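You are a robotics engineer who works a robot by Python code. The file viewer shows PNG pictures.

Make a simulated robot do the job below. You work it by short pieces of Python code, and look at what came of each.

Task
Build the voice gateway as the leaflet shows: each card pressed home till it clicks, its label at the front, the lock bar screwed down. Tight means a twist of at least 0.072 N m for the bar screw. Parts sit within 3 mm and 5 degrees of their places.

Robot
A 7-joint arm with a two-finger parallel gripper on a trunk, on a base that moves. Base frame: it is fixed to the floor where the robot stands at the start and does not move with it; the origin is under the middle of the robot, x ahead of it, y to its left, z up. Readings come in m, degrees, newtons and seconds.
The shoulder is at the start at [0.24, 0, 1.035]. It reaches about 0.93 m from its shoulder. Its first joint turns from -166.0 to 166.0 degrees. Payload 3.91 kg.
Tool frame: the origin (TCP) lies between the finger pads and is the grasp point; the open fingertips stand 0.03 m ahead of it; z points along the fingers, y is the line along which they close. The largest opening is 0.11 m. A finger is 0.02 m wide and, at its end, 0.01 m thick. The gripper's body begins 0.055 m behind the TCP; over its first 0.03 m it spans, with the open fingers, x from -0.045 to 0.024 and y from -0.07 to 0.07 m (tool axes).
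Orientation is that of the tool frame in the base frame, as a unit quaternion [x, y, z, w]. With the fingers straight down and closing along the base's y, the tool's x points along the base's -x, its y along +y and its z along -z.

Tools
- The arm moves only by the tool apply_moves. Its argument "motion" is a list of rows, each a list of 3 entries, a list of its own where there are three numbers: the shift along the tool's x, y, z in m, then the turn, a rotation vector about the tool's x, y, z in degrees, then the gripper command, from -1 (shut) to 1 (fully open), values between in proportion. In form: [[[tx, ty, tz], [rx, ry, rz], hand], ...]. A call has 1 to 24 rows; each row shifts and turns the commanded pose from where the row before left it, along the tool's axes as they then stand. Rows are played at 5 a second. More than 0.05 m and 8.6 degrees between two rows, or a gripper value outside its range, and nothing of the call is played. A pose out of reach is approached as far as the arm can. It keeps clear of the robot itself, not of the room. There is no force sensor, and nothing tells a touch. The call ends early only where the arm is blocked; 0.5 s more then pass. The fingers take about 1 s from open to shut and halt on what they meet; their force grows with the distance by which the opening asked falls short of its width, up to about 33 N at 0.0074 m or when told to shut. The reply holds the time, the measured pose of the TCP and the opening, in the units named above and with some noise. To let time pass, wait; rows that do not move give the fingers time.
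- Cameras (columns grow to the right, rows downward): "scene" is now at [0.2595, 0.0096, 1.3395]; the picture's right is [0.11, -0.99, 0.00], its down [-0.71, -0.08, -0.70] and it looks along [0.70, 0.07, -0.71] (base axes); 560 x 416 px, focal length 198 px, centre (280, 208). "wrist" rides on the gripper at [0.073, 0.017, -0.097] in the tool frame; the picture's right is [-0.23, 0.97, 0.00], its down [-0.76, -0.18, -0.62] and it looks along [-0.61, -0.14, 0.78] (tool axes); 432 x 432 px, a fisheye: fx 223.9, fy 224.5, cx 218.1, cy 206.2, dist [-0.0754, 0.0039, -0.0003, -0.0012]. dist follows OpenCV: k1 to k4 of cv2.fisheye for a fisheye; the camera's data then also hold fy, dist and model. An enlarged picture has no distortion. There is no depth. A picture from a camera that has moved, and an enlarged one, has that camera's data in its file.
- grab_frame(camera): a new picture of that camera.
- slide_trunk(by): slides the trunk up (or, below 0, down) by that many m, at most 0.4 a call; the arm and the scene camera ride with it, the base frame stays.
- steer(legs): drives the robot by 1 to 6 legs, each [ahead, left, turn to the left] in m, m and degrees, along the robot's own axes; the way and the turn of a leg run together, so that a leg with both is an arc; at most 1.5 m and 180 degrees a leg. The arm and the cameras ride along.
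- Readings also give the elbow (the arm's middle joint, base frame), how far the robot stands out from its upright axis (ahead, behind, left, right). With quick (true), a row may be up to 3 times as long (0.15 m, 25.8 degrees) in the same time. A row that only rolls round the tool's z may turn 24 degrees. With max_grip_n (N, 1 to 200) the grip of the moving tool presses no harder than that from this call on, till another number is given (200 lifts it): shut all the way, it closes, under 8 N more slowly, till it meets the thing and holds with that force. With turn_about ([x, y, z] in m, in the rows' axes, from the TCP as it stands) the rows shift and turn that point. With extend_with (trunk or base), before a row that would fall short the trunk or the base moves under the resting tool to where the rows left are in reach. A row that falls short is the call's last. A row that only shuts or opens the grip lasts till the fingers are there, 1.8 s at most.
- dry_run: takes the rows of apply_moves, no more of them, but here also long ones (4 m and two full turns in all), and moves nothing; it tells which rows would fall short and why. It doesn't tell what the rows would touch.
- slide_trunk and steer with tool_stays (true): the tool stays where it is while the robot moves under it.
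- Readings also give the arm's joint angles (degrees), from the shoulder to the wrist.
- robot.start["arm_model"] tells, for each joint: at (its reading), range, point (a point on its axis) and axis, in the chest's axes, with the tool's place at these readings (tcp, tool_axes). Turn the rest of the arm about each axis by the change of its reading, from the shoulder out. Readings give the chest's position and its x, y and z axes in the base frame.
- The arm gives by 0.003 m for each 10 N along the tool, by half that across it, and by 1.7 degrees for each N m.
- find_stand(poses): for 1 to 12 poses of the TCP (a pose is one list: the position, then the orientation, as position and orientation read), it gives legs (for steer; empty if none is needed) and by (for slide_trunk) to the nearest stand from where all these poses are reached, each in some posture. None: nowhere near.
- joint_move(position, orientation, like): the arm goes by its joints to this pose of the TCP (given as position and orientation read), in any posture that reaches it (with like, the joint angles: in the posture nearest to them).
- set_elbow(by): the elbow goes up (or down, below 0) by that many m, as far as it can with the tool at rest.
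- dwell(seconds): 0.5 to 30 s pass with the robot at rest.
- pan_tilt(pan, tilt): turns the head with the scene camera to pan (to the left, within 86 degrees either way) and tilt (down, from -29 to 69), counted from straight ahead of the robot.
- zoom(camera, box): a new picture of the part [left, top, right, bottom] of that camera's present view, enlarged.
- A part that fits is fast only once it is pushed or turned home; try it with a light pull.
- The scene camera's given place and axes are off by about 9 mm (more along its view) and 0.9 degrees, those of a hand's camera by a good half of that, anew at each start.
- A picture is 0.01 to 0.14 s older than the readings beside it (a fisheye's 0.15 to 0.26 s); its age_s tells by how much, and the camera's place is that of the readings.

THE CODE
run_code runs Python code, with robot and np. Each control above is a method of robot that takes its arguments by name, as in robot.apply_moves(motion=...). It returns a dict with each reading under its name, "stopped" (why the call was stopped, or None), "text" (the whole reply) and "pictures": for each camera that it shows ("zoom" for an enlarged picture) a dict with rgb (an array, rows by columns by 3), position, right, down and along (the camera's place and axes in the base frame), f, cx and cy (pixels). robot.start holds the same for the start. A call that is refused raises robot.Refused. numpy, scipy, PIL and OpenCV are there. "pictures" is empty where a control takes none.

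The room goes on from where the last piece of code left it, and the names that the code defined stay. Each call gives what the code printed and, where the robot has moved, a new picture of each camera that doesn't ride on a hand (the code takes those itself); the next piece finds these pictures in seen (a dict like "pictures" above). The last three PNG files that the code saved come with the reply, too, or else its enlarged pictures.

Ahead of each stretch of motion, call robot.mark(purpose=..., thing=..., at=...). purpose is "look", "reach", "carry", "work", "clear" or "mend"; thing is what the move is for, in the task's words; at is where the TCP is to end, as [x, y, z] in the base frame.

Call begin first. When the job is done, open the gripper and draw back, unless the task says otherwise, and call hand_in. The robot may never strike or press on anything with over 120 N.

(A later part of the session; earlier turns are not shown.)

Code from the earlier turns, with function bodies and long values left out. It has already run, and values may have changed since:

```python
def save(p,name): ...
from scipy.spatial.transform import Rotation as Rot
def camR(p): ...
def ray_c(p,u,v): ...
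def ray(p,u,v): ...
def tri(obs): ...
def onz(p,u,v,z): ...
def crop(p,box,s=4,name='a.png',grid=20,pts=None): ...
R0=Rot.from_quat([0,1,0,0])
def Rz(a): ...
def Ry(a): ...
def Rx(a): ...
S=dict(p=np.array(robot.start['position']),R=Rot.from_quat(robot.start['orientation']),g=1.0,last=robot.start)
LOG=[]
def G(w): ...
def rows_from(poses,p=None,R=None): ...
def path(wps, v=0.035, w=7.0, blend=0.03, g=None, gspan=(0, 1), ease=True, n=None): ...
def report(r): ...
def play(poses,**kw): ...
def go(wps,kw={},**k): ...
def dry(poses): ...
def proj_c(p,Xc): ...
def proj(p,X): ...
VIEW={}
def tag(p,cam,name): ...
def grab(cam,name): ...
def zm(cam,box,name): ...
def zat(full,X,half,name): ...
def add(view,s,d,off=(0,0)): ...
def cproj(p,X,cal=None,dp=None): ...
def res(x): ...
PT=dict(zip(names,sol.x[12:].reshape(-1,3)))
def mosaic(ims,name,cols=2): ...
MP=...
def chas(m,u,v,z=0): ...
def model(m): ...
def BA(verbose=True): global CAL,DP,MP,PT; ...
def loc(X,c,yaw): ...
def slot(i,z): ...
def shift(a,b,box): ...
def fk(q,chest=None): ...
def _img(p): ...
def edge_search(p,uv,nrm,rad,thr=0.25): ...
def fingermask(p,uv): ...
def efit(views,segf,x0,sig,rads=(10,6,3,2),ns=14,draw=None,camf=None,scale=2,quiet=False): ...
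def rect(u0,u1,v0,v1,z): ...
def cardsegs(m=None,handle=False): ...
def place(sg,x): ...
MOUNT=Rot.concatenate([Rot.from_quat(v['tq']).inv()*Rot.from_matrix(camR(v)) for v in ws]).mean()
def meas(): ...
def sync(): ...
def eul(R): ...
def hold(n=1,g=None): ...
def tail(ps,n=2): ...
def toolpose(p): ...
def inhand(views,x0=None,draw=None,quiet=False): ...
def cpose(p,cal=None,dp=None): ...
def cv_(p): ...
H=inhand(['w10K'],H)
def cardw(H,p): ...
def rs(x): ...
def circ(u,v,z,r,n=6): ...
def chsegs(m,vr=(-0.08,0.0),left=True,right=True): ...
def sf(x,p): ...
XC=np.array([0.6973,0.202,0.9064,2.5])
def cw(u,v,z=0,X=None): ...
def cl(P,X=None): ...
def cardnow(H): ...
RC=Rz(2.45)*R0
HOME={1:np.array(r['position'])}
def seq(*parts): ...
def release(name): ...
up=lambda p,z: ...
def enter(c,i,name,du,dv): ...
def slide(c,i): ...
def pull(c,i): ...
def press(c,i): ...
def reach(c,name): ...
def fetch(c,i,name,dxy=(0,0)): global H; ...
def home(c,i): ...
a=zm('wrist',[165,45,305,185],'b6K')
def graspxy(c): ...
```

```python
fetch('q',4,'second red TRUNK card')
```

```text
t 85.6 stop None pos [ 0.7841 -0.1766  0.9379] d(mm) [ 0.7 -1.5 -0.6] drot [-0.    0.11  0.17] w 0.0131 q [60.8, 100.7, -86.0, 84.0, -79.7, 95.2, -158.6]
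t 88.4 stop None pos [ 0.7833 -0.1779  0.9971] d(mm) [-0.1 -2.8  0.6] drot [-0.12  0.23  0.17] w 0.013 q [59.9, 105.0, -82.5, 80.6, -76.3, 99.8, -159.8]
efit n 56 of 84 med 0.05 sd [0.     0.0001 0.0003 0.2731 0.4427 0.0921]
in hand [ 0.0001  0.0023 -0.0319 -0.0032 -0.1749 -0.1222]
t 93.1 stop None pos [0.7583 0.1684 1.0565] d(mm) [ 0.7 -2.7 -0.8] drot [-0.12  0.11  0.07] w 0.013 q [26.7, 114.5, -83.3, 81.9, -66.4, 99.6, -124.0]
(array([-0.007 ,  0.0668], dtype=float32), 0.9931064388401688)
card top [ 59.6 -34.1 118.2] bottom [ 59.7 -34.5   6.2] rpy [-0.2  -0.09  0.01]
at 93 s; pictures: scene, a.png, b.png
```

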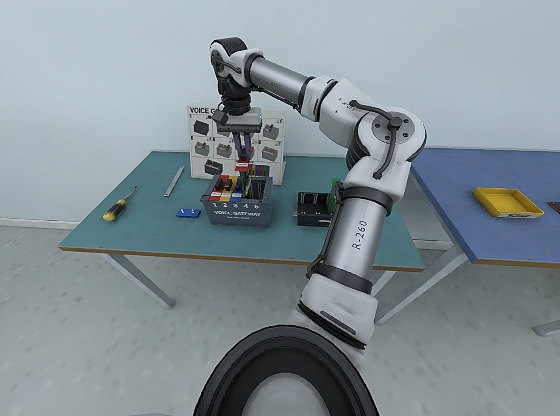

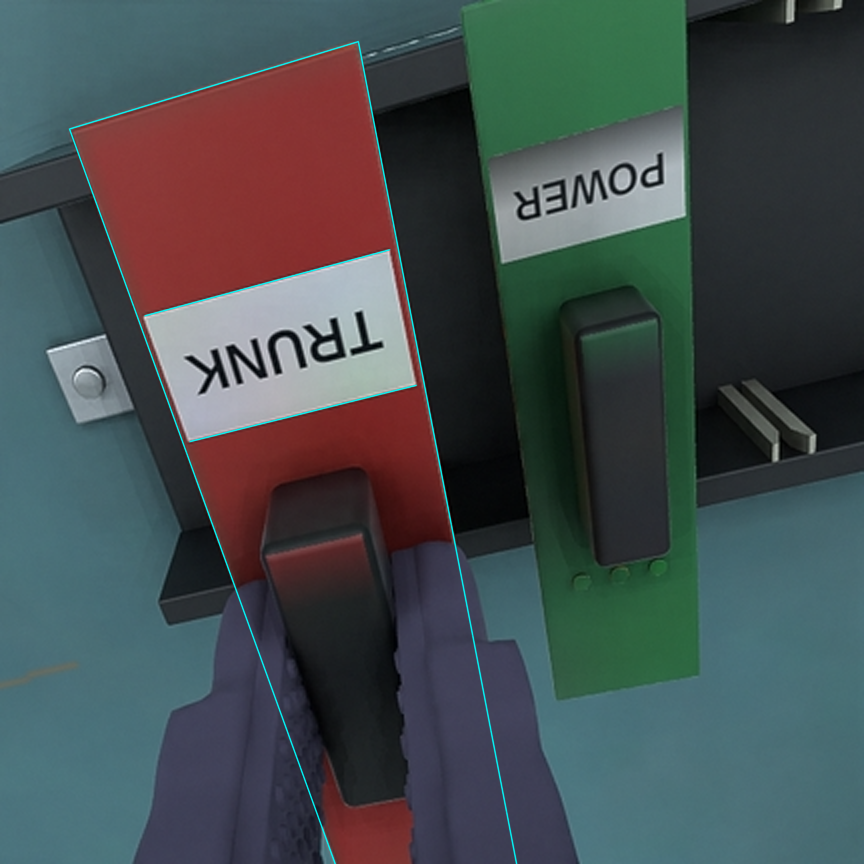

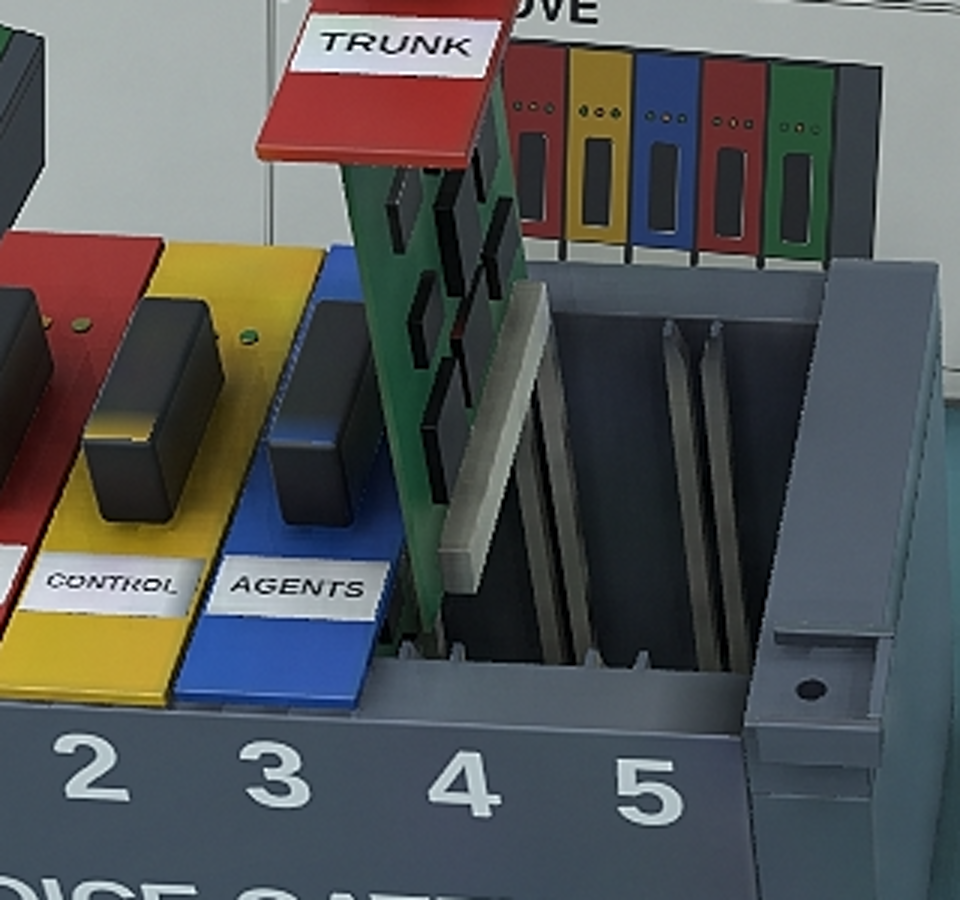

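```python
seen_st=set()
for n,v in VIEW.items():
    if v['cam']=='wrist' and v['stand'] not in seen_st:
        seen_st.add(v['stand']); TR=Rot.from_matrix(camR(v))*MOUNT.inv(); print(n,v['stand'],(TR.inv().apply(v['position']-v['tp'])*1000).round(1),end=' | ')
print()
for n in ('w2','w2K','w2A','w2C','w1','w1C','w1Kd','w10','w10K','w10W'): print(n,VIEW[n]['position'],VIEW[n]['age_s'])
```

```text
w0 0 [ 73.4  15.8 -97.9] | w1 1 [ 73.3  17.9 -96.6] | w2 2 [ 73.8  15.7 -98.9] | w3 4 [ 73.6  16.5 -97.5] | w4 5 [ 72.3  14.8 -98.5] | w5 6 [ 72.5  15.5 -97.1] | w5b 7 [ 72.5  15.4 -97.1] | w6K 9 [ 74.1  16.6 -97. ] | w7K 10 [ 71.2  17.6 -96.8] | w8K 11 [ 72.7  16.4 -97.3] | w9K 12 [ 72.7  16.  -97.9] | w10 13 [ 73.4  16.5 -98.9] | w12K 15 [ 72.7  17.7 -97.7] | w13K 16 [ 73.8  16.9 -97.7] | w14K 17 [ 71.3  16.7 -98.3] | w15 18 [ 73.2  17.3 -99.2] | w16K 19 [ 73.9  15.5 -98.9] | w17K 20 [ 72.2  16.6 -99.7] | w18K 21 [ 72.3  16.7 -99.6] | w19K 22 [ 72.3  16.7 -99.7] | w20K 23 [ 73.1  17.1 -98.2] | y1K 25 [ 73.3  16.3 -95.4] | y2K 27 [ 72.7  17.1 -98. ] | y3K 28 [ 73.9  16.3 -97.5] | y4K 29 [ 72.6  17.5 -96.5] | y5K 31 [ 72.5  17.3 -99.1] | b1K 34 [ 71.8  17.6 -95.8] | b2K 36 [ 73.   16.3 -97.5] | b3K 38 [ 72.   18.1 -97.8] | b4K 39 [ 72.9  17.1 -97.8] | b5K 40 [ 73.1  18.7 -99. ] | b6 41 [ 73.   18.7 -99. ] | q1K 43 [ 73.4  16.5 -98.5] | q2K 45 [ 72.5  18.  -98.2] | q3K 46 [ 72.9  16.7 -96.9] | 
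w2 [ 0.6985 -0.0672  1.0875] 0.228
w2K [ 0.6985 -0.0672  1.0875] 0.228
w2A [ 0.6985 -0.0672  1.0875] 0.228
w2C [ 0.6985 -0.0672  1.0875] 0.228
w1 [0.5661 0.0491 1.1772] 0.229
w1C [0.5661 0.0491 1.1772] 0.229
w1Kd [0.5661 0.0491 1.1772] 0.229
w10 [0.6826 0.2851 1.1722] 0.23
w10K [0.6826 0.2851 1.1722] 0.23
w10W [0.6826 0.2851 1.1722] 0.23
at 93 s; pictures: none, as the robot has not moved
```

```python
byst={}
for n,v in VIEW.items():
    if v['cam']=='wrist': byst.setdefault(v['stand'],v)
MOUNT=Rot.concatenate([Rot.from_quat(v['tq']).inv()*Rot.from_matrix(camR(v)) for v in byst.values()]).mean()
MP_=np.array([(Rot.from_matrix(camR(v))*MOUNT.inv()).inv().apply(v['position']-np.array(LOG[k-1][2]['position'] if k else robot.start['position'])) for k,v in byst.items()])
print(MOUNT.as_matrix().T,MP_.mean(0),MP_.std(0),len(MP_))
MPOS=np.array([0.0729,0.0168,-0.0974])
def toolpose(p):
    TR=Rot.from_matrix(camR(p))*MOUNT.inv(); return p['position']-TR.apply(MPOS),TR
def meas(): return toolpose(robot.grab_frame(camera='wrist')['pictures']['wrist'])
for v in VIEW.values():
    if v['stand'] in byst: t_,R_=toolpose(byst[v['stand']]); v['tp']=t_; v['tq']=R_.as_quat()
def tag(p,cam,name):
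    p=dict(p); p['cam']=cam; t_,R_=toolpose(p) if cam=='wrist' else meas(); p['tp']=t_; p['tq']=R_.as_quat(); p['cp']=S['p'].copy(); p['cq']=S['R'].as_quat(); p['stand']=len(LOG); p['name']=name; VIEW[name]=p; return p
def report(r):
    p,R=meas(); S['m']=p; S['mR']=R
    print('t',r['t'],'stop',r['stopped'],'tcp',p,'d(mm)',((p-S['p'])*1000).round(1),'drot',(R*S['R'].inv()).as_rotvec(degrees=True).round(2),'w',r['gripper_width'],'q',r['joint angles'])
for k,v in byst.items():
    if k>=11: print(v['name'],((v['tp']-v['cp'])*1000).round(1),end=' | ')
print()
for n in ('w10K','y2K','b2K','q2K'): print(n,inhand([n],np.array([-0.003 if n=='w10K' else 0,0.0007,-0.0325,0,0,0]),quiet=True))
H=inhand(['q3K'],np.array([0,0.0007,-0.0325,0,0,0]),quiet=True); print(H); cardnow(H)
```

```text
[[-0.2269  0.9739  0.0005]
 [-0.7618 -0.1772 -0.6231]
 [-0.6068 -0.1418  0.7821]] [ 0.0729  0.0168 -0.0979] [0.0007 0.0009 0.001 ] 35
w8K [-0.3  0.1 -0.6] | w9K [ 0.4 -0.2  0. ] | w10 [ 0.1 -0.6 -0.1] | w12K [-0.9 -1.2  0.1] | w13K [-0.3 -0.6  1.9] | w14K [-0.5 -0.9  7.5] | w15 [-2.3 -0.5  7.7] | w16K [-2.4 -1.9  7.4] | w17K [-0.8 -1.5  8.9] | w18K [-0.8 -1.5 13.8] | w19K [-0.8 -1.4 17.7] | w20K [-0.5  0.2 -3.3] | y1K [-0.1 -1.4 -1.4] | y2K [-1.1 -2.7  1.6] | y3K [-1.8 -1.7 -0. ] | y4K [-1.5 -1.5 -0.2] | y5K [-2.2 -0.7 13.3] | b1K [ 1.4 -1.8 -1.2] | b2K [-0.  -0.7  1.2] | b3K [ 0.5 -0.9  0.4] | b4K [-0.6 -3.1 -0.2] | b5K [-1.7 -0.1 11.5] | b6 [-0.6  1.5 -2.4] | q1K [ 0.3 -2.3  0.2] | q2K [ 0.2 -1.6  1.4] | q3K [ 0.6 -2.8 -1.4] | 
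w10K [-0.0026  0.001  -0.0331 -0.0126 -0.1301  0.0447]
y2K [ 0.0011  0.0011 -0.0328  0.0943  0.7171  0.0639]
b2K [-0.0001  0.0011 -0.0327  0.0042  0.5402  0.0487]
q2K [-0.0002  0.0011 -0.0327  0.0017 -0.2002 -0.0525]
[-0.0002  0.0011 -0.0329 -0.0052  0.2079 -0.0581]
card top [ 59.1 -35.4 116.7] bottom [ 58.5 -35.7   4.7] rpy [-0.19  0.31  0.01]
at 93 s; pictures: none, as the robot has not moved
```

```python
for i,v in ((1,'b6K'),(2,'b6K'),(3,'b6K')):
    x=efit([v],lambda x,p:place(cardsegs(),x),np.r_[cw(0.058,(3-i)*0.034),0,0,2.5],[.002,.002,.001,.3,.3,.5],rads=(8,4,2),quiet=True); print(i,(cl(x[:3])*1000).round(1),x[3:])
def home(c,i,dv=0):
    tg=cw(0.0579+0.0012-H[0],(3-i)*0.034-0.0011+0.0008+dv); zh=XC[2]+0.0004-H[2]
    r=play(seq(([(up(tg,S['p'][2]-0.02),RC),(up(tg,zh+0.003),RC)],dict(n=18,ease=False,blend=0)),([(up(tg+[0.0004,0.0003,0],zh-0.013),RC)],dict(n=6,ease=False)))); c_,Q=cardnow(H)
    a=zm('wrist',[150,70,310,230],c+'5K'); sh,_=shift(VIEW[c+'2K'],a,[60,120,220,240]); print(sh)
    return abs(cl(c_)[2])<0.0025 and r['position'][2]-S['p'][2]>0.009
def pull(c,i):
    pm=meas()[0]; HOME[i]=pm
    r=play(path([(pm+[0.0003,0.0003,0.004],RC)],n=4,ease=False)); print('rose',S['m'][2]-pm[2])
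    s=grab('scene','s'+c+'6'); a=zat(cv_(s),cw(0.04,(3-i)*0.034,0.0),35,'s'+c+'6C'); crop(a,[120,60,440,360],3,'b.png',grid=0)
if enter('q',4,'second red TRUNK card',-0.0004,0.0003):
    if home('q',4,-0.0005): pull('q',4)
```

```text
1 [58.6 68.9  0.2] [0.0108 0.0308 2.395 ]
2 [57.2 35.9  0.2] [0.0218 0.0978 2.3931]
3 [58.6  1.4  0.3] [0.1    0.1432 2.5573]
t 94.6 stop None tcp [0.758  0.1689 1.0451] d(mm) [ 0.9 -2.5 -0.2] drot [-0.13  0.04  0.17] w 0.013 q [27.0, 114.2, -84.5, 83.1, -66.4, 97.9, -123.7]
card top [ 59.  -34.6 105.8] bottom [ 58.5 -34.9  -6.2] rpy [-0.13  0.25  0.06]
[-0.0181  0.0943]
t 99.6 stop None tcp [0.7582 0.1698 0.9392] d(mm) [-0.2 -0.3 12.5] drot [ 0.31 -0.1   0.12] w 0.0136 q [28.5, 106.3, -90.6, 90.7, -73.5, 89.0, -120.6]
card top [ 59.3 -33.5  -0.1] bottom [  59.2  -33.  -112.1] rpy [0.3  0.1  0.01]
[-0.3076  0.144 ]
t 100.6 stop None tcp [0.7584 0.1699 0.9393] d(mm) [-0.1 -0.2 -3.9] drot [ 0.22 -0.09  0.09] w 0.0132 q [28.7, 106.6, -90.4, 91.0, -73.4, 89.1, -120.4]
rose 0.0001139650802565173
at 101 s; pictures: scene, b.png
```

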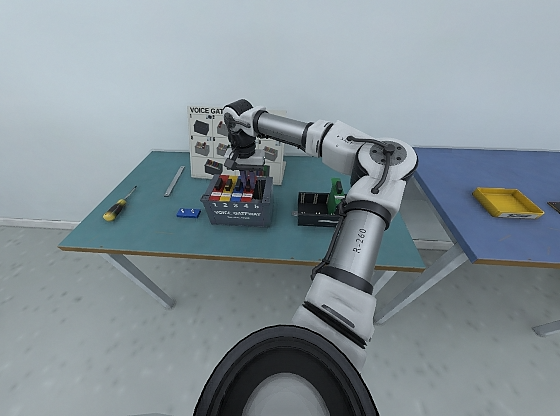

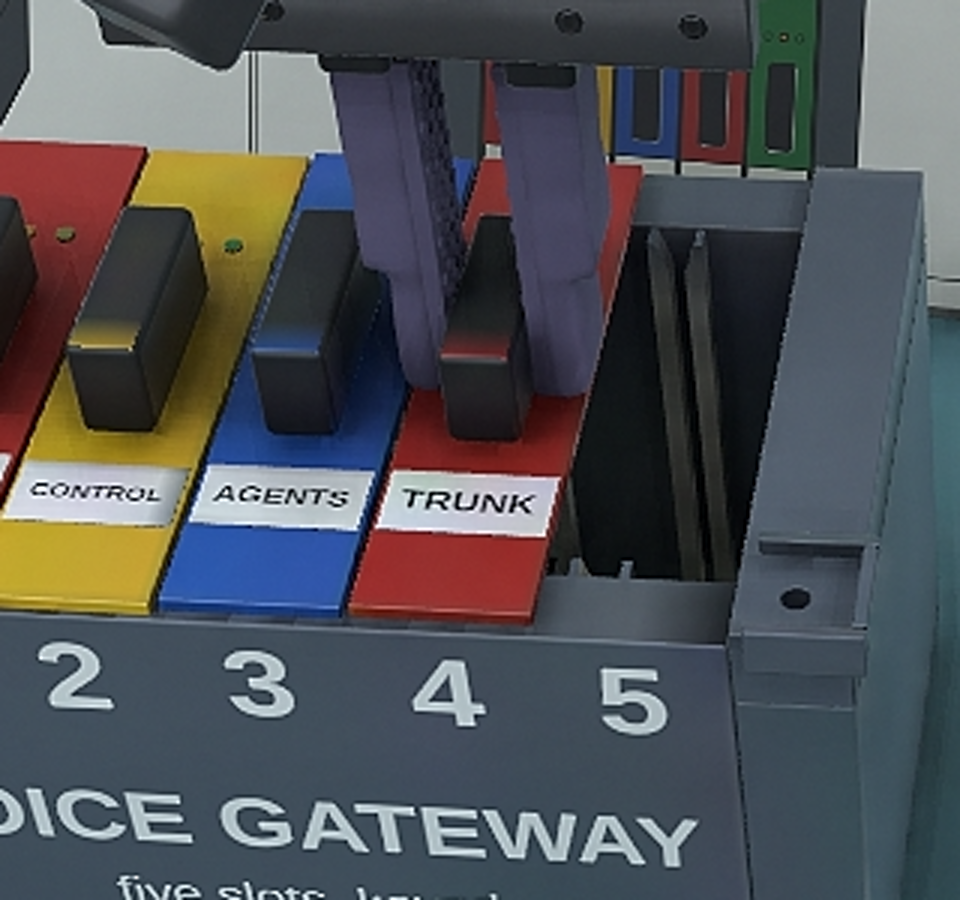

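```python
def release(name):
    robot.mark(purpose='clear',thing=name,at=[float(S['p'][0]),float(S['p'][1]),0.99])
    z=meas()[0][2]
    play([(up(S['p'],z),S['R'],-1.0),(up(S['p'],z),S['R'],G(0.026))])
release('second red TRUNK card')
reach('g','green POWER card')
```

```text
t 101.7 stop None tcp [0.7593 0.1677 0.9389] d(mm) [ 0.8 -2.4 -0.3] drot [ 0.03 -0.02  0.12] w 0.0262 q [28.5, 106.5, -90.6, 90.5, -73.5, 89.3, -120.7]
t 105.6 stop None tcp [ 0.7806 -0.1265  0.9375] d(mm) [-0.5 -1.  -1. ] drot [ 0.09 -0.08  0.1 ] w 0.0301 q [58.4, 103.7, -88.2, 88.2, -76.4, 92.0, -152.3]
efit n 66 of 84 med 0.2 sd [0.     0.0001 0.0002 0.2684 0.242  0.067 ]
[ 0.7805 -0.1258  0.9045  1.3355  0.1791  2.4665] upright centre - TCP [-0.9328  3.9113]
at 106 s; pictures: scene, a.png
```

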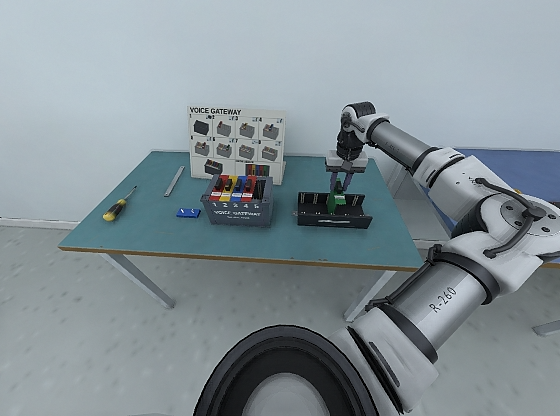

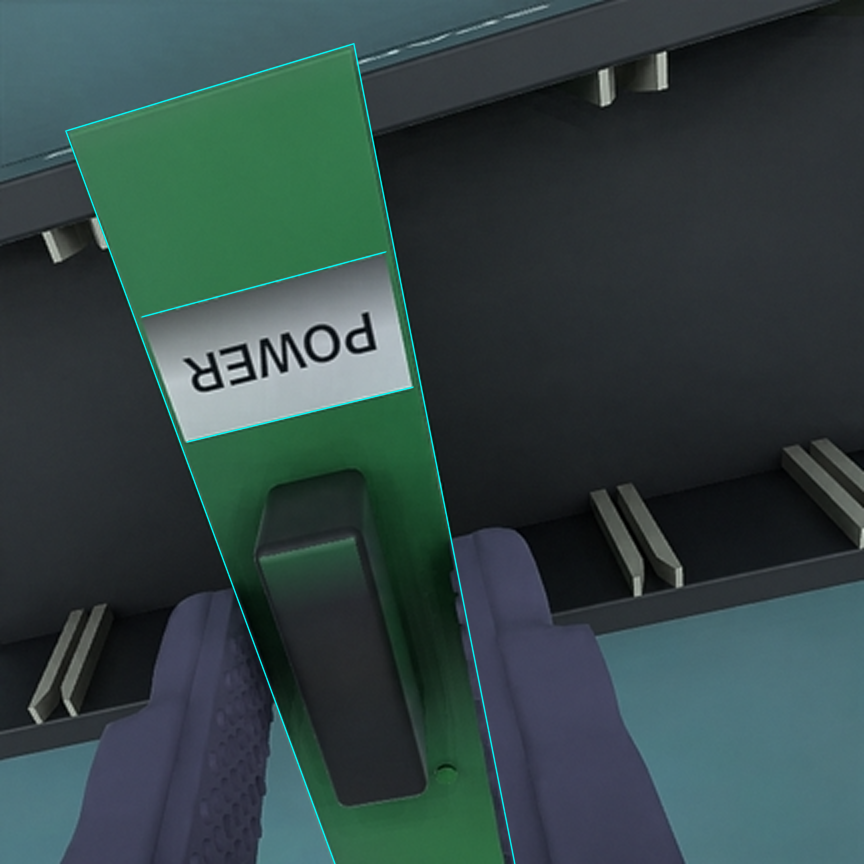

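```python
fetch('g',5,'green POWER card',(0,0.0008))
```

```text
t 106.4 stop None tcp [ 0.7816 -0.1261  0.9386] d(mm) [ 0.5 -1.4  0.1] drot [ 0.17 -0.13  0.26] w 0.0133 q [58.4, 103.7, -88.2, 88.3, -76.3, 92.0, -152.2]
t 109.3 stop None tcp [ 0.7824 -0.126   0.9958] d(mm) [ 1.3 -1.3 -0.7] drot [ 0.09 -0.06  0.14] w 0.0133 q [57.3, 107.6, -84.6, 84.4, -72.9, 96.7, -153.6]
efit n 59 of 84 med 0.23 sd [0.     0.0001 0.0003 0.2767 0.498  0.1074]
in hand [-0.0001  0.0012 -0.0319  0.2444 -0.0123  0.2049]
t 113.3 stop None tcp [0.7593 0.136  1.0562] d(mm) [ 0.  -1.1 -1.2] drot [-0.02 -0.14  0.11] w 0.0133 q [31.2, 113.9, -81.8, 83.8, -66.9, 99.9, -126.2]
(array([-0.0048,  0.0786], dtype=float32), 0.9510155131020276)
card top [ 59.  -67.4 117.8] bottom [ 59.3 -67.    5.8] rpy [ 0.22 -0.15  0.26]
at 113 s; pictures: scene, a.png, b.png
```

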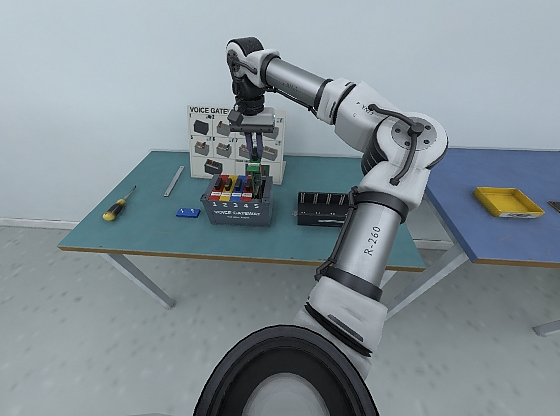

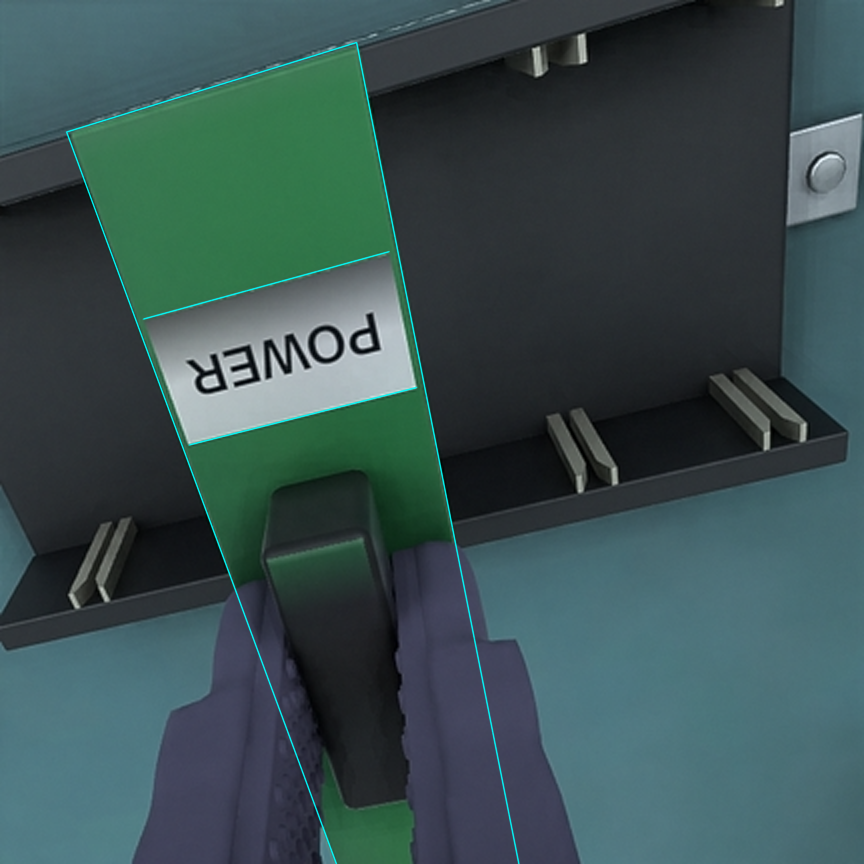

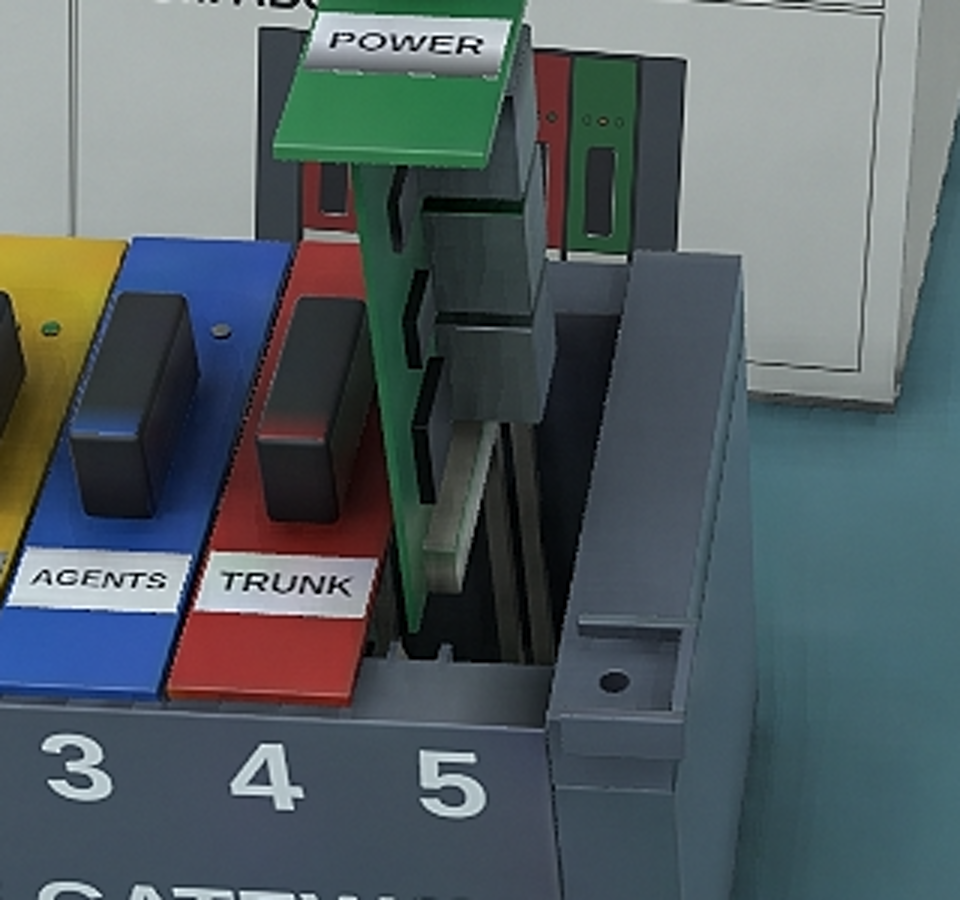

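```python
zm('wrist',[95,40,235,180],'g3R'); zm('wrist',[215,30,375,190],'g3L')
if enter('g',5,'green POWER card',-0.0003,-0.0004):
    if home('g',5,-0.0006): pull('g',5)
w=grab('wrist','g6'); crop(w,[0,0,432,432],2,'a.png',grid=0);
```

```text
t 114.9 stop None tcp [0.7598 0.1335 1.0429] d(mm) [ 0.8 -3.2 -2.4] drot [ 0.19 -0.13  0.13] w 0.0133 q [31.7, 113.0, -82.3, 85.1, -67.4, 99.0, -125.8]
card top [ 59.4 -69.8 104.6] bottom [ 59.7 -69.   -7.4] rpy [ 0.43 -0.15  0.28]
[-0.0481  0.0517]
t 119.9 stop None tcp [0.7592 0.136  0.9389] d(mm) [-0.6 -0.  13.2] drot [ 0.49 -0.32  0.18] w 0.0133 q [33.2, 105.1, -88.6, 92.9, -74.8, 90.1, -122.7]
card top [ 59.1 -67.2   0.6] bottom [  59.8  -65.7 -111.4] rpy [ 0.72 -0.36  0.34]
[-0.277   0.1118]
t 121.0 stop None tcp [0.7586 0.1354 0.9379] d(mm) [-1.  -0.9 -5. ] drot [ 0.25 -0.39  0.18] w 0.0133 q [33.4, 105.4, -88.4, 93.4, -74.7, 90.2, -122.3]
rose -0.0009625913933047903
at 121 s; pictures: scene, b.png, a.png
```

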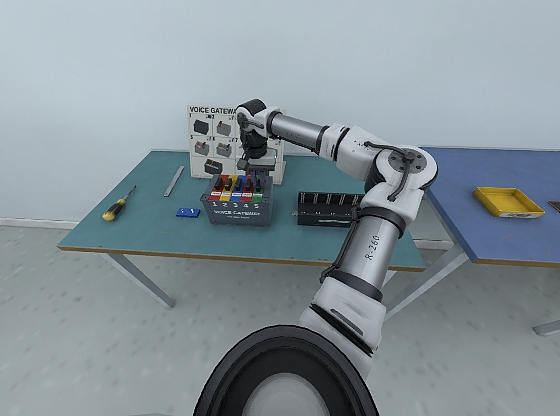

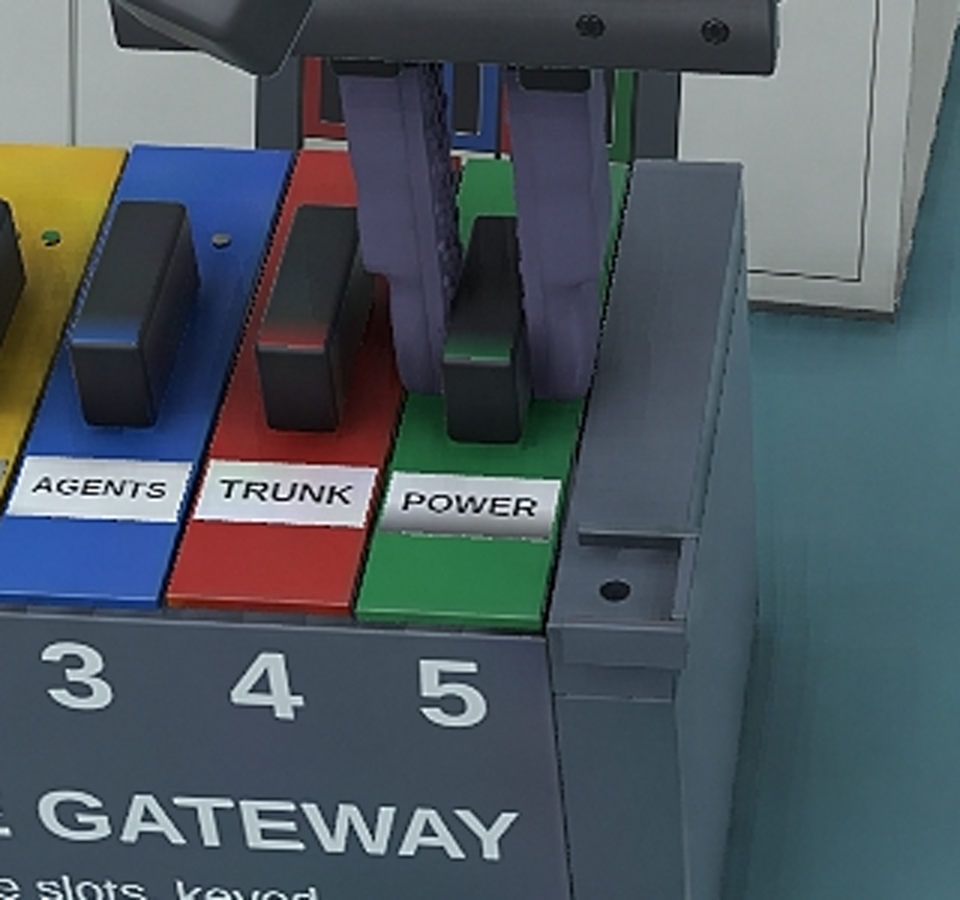

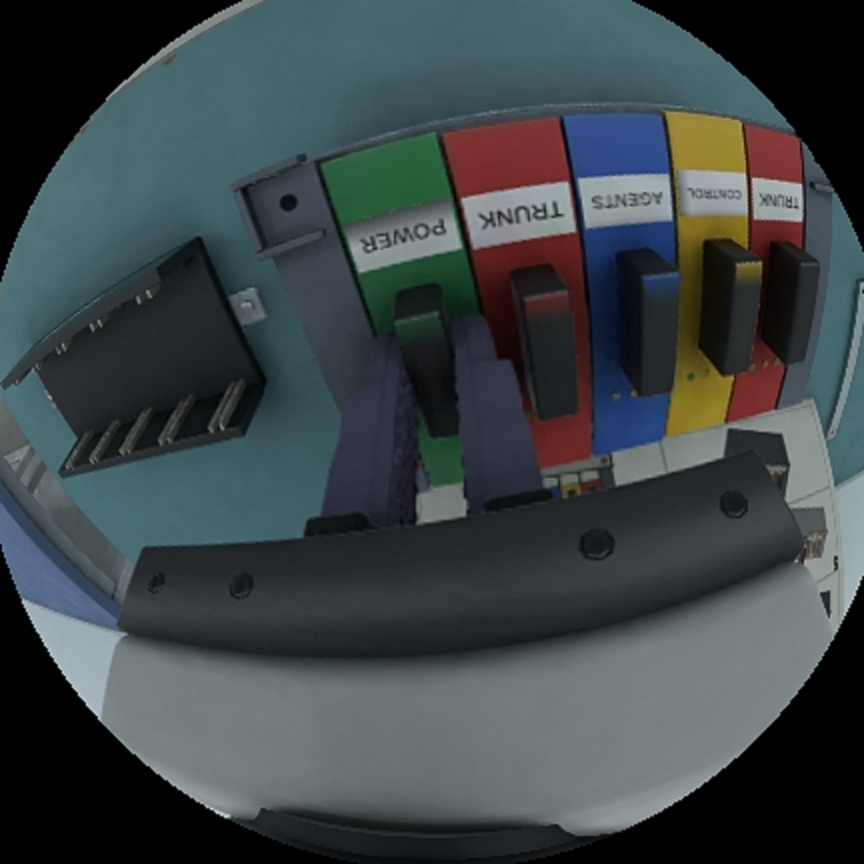

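```python
zm('wrist',[105,65,177,137],'g6hR')
s=grab('scene','s21'); zm('scene',[85,170,178,239],'s21D'); zm('scene',[130,150,223,219],'s21B')
mosaic([crop(VIEW[v],[0,0,432,432],2,None,grid=40) for v in ('w10B','w10D')],'a.png')
crop(VIEW['s21D'],[0,0,560,416],2,'b.png',grid=40)
mosaic([crop(VIEW['g6hR'],[0,0,432,432],2,None,grid=40),crop(VIEW['w10S'],[100,100,316,316],4,None,grid=40)],'c.png')
```

```text
at 121 s; pictures: a.png, b.png, c.png
```

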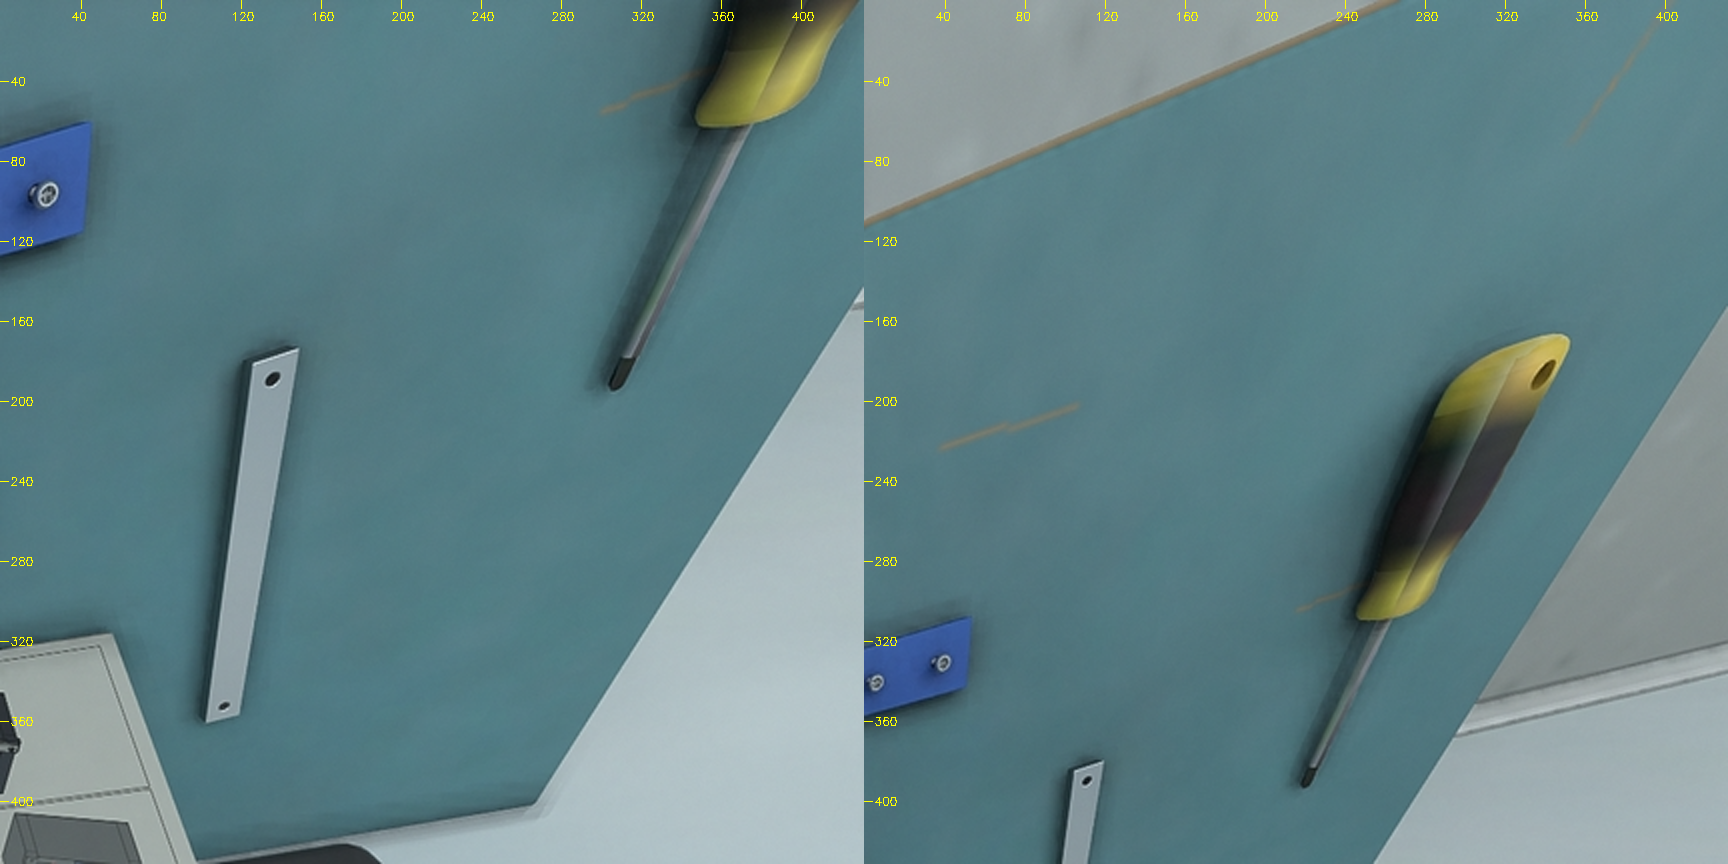

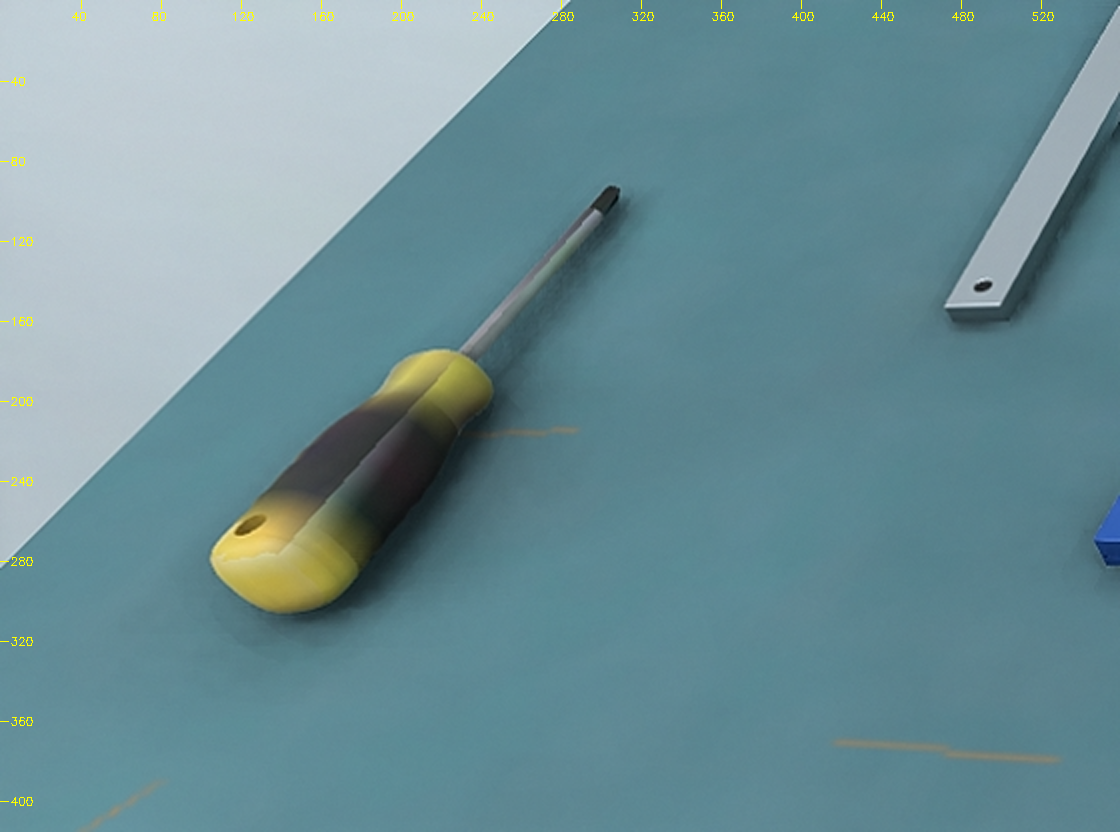

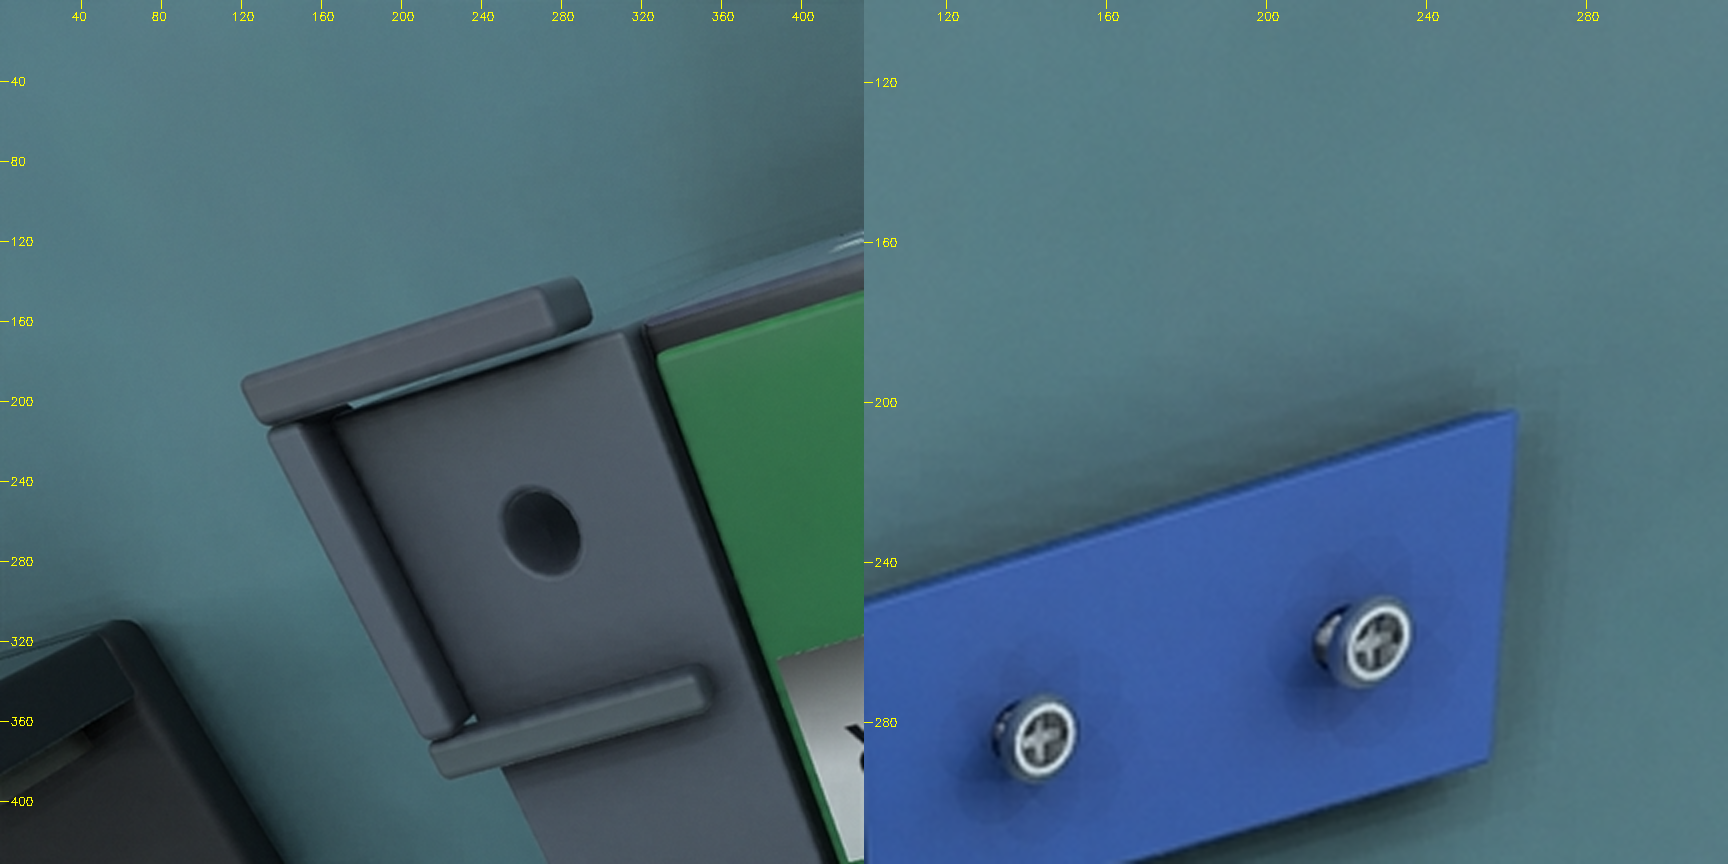

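```python
def T2(*o): return tri([(cv_(VIEW[v]),(a+.5)/s-.5,(b+.5)/s-.5) for v,a,b,s in o])
print('tip',T2(('s21D',616,187,2),('w10D',1304-864,787,2),('wz3',106,314,1)))
print('tipband',T2(('s21D',598,209,2),('w10D',1312-864,768,2)))
print('hang hole',T2(('s21D',250,525,2),('w10D',1543-864,374,2),('wz3',177,198,1)))
print('shaft root',T2(('s21D',467,354,2),('w10D',1383-864,620,2)))
zt=0.7815
v=cv_(VIEW['w10D']); print('table front',onz(v,0,110,zt),onz(v,262,0,zt),'left',onz(v,432,155,zt),onz(v,256,431,zt))
v=cv_(VIEW['s21']); print('table',onz(v,58,247,zt),onz(v,424,267,zt),onz(v,151,150,zt))
for z in (0.785,0.787,0.789):
    print(z,'bar',[onz(cv_(VIEW['w10B']),a/2,b/2,z) for a,b in ((252,364),(298,349),(207,722),(239,714),(272,379),(224,706))])
print('bar corners',T2(('w10B',252,364,2),('s21D',1000,305,2)),T2(('w10B',298,349,2),('s21D',946,305,2)),T2(('w10B',272,379,2),('s21D',983,286,2)),T2(('w10B',243,361,2),('s21D',1008,320,2)))
print('leaflet',[onz(cv_(VIEW['w10B']),a/2,b/2,zt) for a,b in ((112,633),)])
print('screws',PT['scA'],PT['scB'],'holder',T2(('w10S',1518-864+400,412+400,4),('z7',112*1+45,211,1)),T2(('w10S',1490-864+400,759+400,4),('z7',179,171,1)))
print(robot.start['arm_model']['range'])
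```

```text
tip (array([0.858 , 0.7149, 0.7822]), [0.0012, 0.0001, 0.0011])
tipband (array([0.843, 0.709, 0.786]), [0.0001, 0.0001])
hang hole (array([0.6682, 0.6936, 0.8087]), [0.0011, 0.0003, 0.0013])
shaft root (array([0.7566, 0.6914, 0.7976]), [0.0, 0.0])
table front [0.5589 0.3894 0.7815] [0.5504 0.5865 0.7815] left [0.662  0.7957 0.7815] [0.9353 0.8088 0.7815]
table [0.5347 0.7778 0.7815] [ 0.5935 -0.3933  0.7815] [1.1527 0.8202 0.7815]
0.785 bar [array([0.8113, 0.5404, 0.785 ]), array([0.8089, 0.5594, 0.785 ]), array([1.0243, 0.57  , 0.785 ]), array([1.0219, 0.5883, 0.785 ]), array([0.8199, 0.5514, 0.785 ]), array([1.0134, 0.5774, 0.785 ])]
0.787 bar [array([0.8106, 0.5391, 0.787 ]), array([0.8082, 0.558 , 0.787 ]), array([1.0225, 0.5685, 0.787 ]), array([1.0201, 0.5867, 0.787 ]), array([0.8192, 0.55  , 0.787 ]), array([1.0117, 0.5759, 0.787 ])]
0.789 bar [array([0.81  , 0.5377, 0.789 ]), array([0.8076, 0.5566, 0.789 ]), array([1.0208, 0.567 , 0.789 ]), array([1.0184, 0.5851, 0.789 ]), array([0.8185, 0.5486, 0.789 ]), array([1.01  , 0.5743, 0.789 ])]
bar corners (array([0.8109, 0.5398, 0.7854]), [0.0, 0.0]) (array([0.8083, 0.5581, 0.786 ]), [0.0003, 0.0003]) (array([0.8195, 0.5507, 0.7854]), [0.0001, 0.0001]) (array([0.811 , 0.5401, 0.7782]), [0.0, 0.0])
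leaflet [array([0.9477, 0.5021, 0.7815])]
screws [0.7253 0.4331 0.8016] [0.7274 0.3934 0.8014] holder (array([0.7073, 0.4523, 0.7895]), [0.0003, 0.0003]) (array([0.7425, 0.4548, 0.7887]), [0.0002, 0.0002])
[[-164.0, 164.0], [-66.0, 124.0], [-147.0, 147.0], [2.0, 147.0], [-164.0, 164.0], [-115.0, 115.0], [-172.0, 172.0]]
at 121 s; pictures: none, as the robot has not moved
```

```python
def plane(v,a,b,s=2):
    p=cv_(VIEW[v]); o,d1=ray(p,a[0]/s,a[1]/s); _,d2=ray(p,b[0]/s,b[1]/s); n=np.cross(d1,d2); n/=np.linalg.norm(n); return n,n@o
n1,c1=plane('w10B',(112,633),(197,860)); n2,c2=plane('s1La',(85,67),(135,831))
for z in (0.78,0.86,0.95,1.05): print(z,np.linalg.solve(np.array([n1,n2,[0,0,1]]),[c1,c2,z]))
o,d=ray(cv_(VIEW['s1La']),85/2,67/2); print('top',o+d*(c1-n1@o)/(n1@d))
RD=Rz(13)*Ry(-55)*Rz(180)*R0; print(RD.as_matrix().T)
P=[[0.89,0.56,0.811,*(Rz(7.7)*R0).as_quat()],[0.726,0.433,0.83,*RC.as_quat()],[0.693,0.299,0.95,*RC.as_quat()],[0.7015,0.105,0.95,*RC.as_quat()],[0.69,0.676,0.80,*RD.as_quat()],[0.7015,0.105,1.08,*(Ry(-35)*R0).as_quat()]]
print(robot.find_stand(poses=[[float(x) for x in p] for p in P])['text'])
```

```text
0.78 [1.0345 0.5409 0.78  ]
0.86 [1.0796 0.5399 0.86  ]
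0.95 [1.1304 0.5387 0.95  ]
1.05 [1.1868 0.5375 1.05  ]
top [1.168  0.5379 1.0165]
[[ 0.5589  0.129   0.8192]
 [ 0.225  -0.9744 -0.    ]
 [ 0.7982  0.1843 -0.5736]]
legs: [[0.15, 0.3, 0.0]]
by: 0.0
at 121 s; pictures: scene
```

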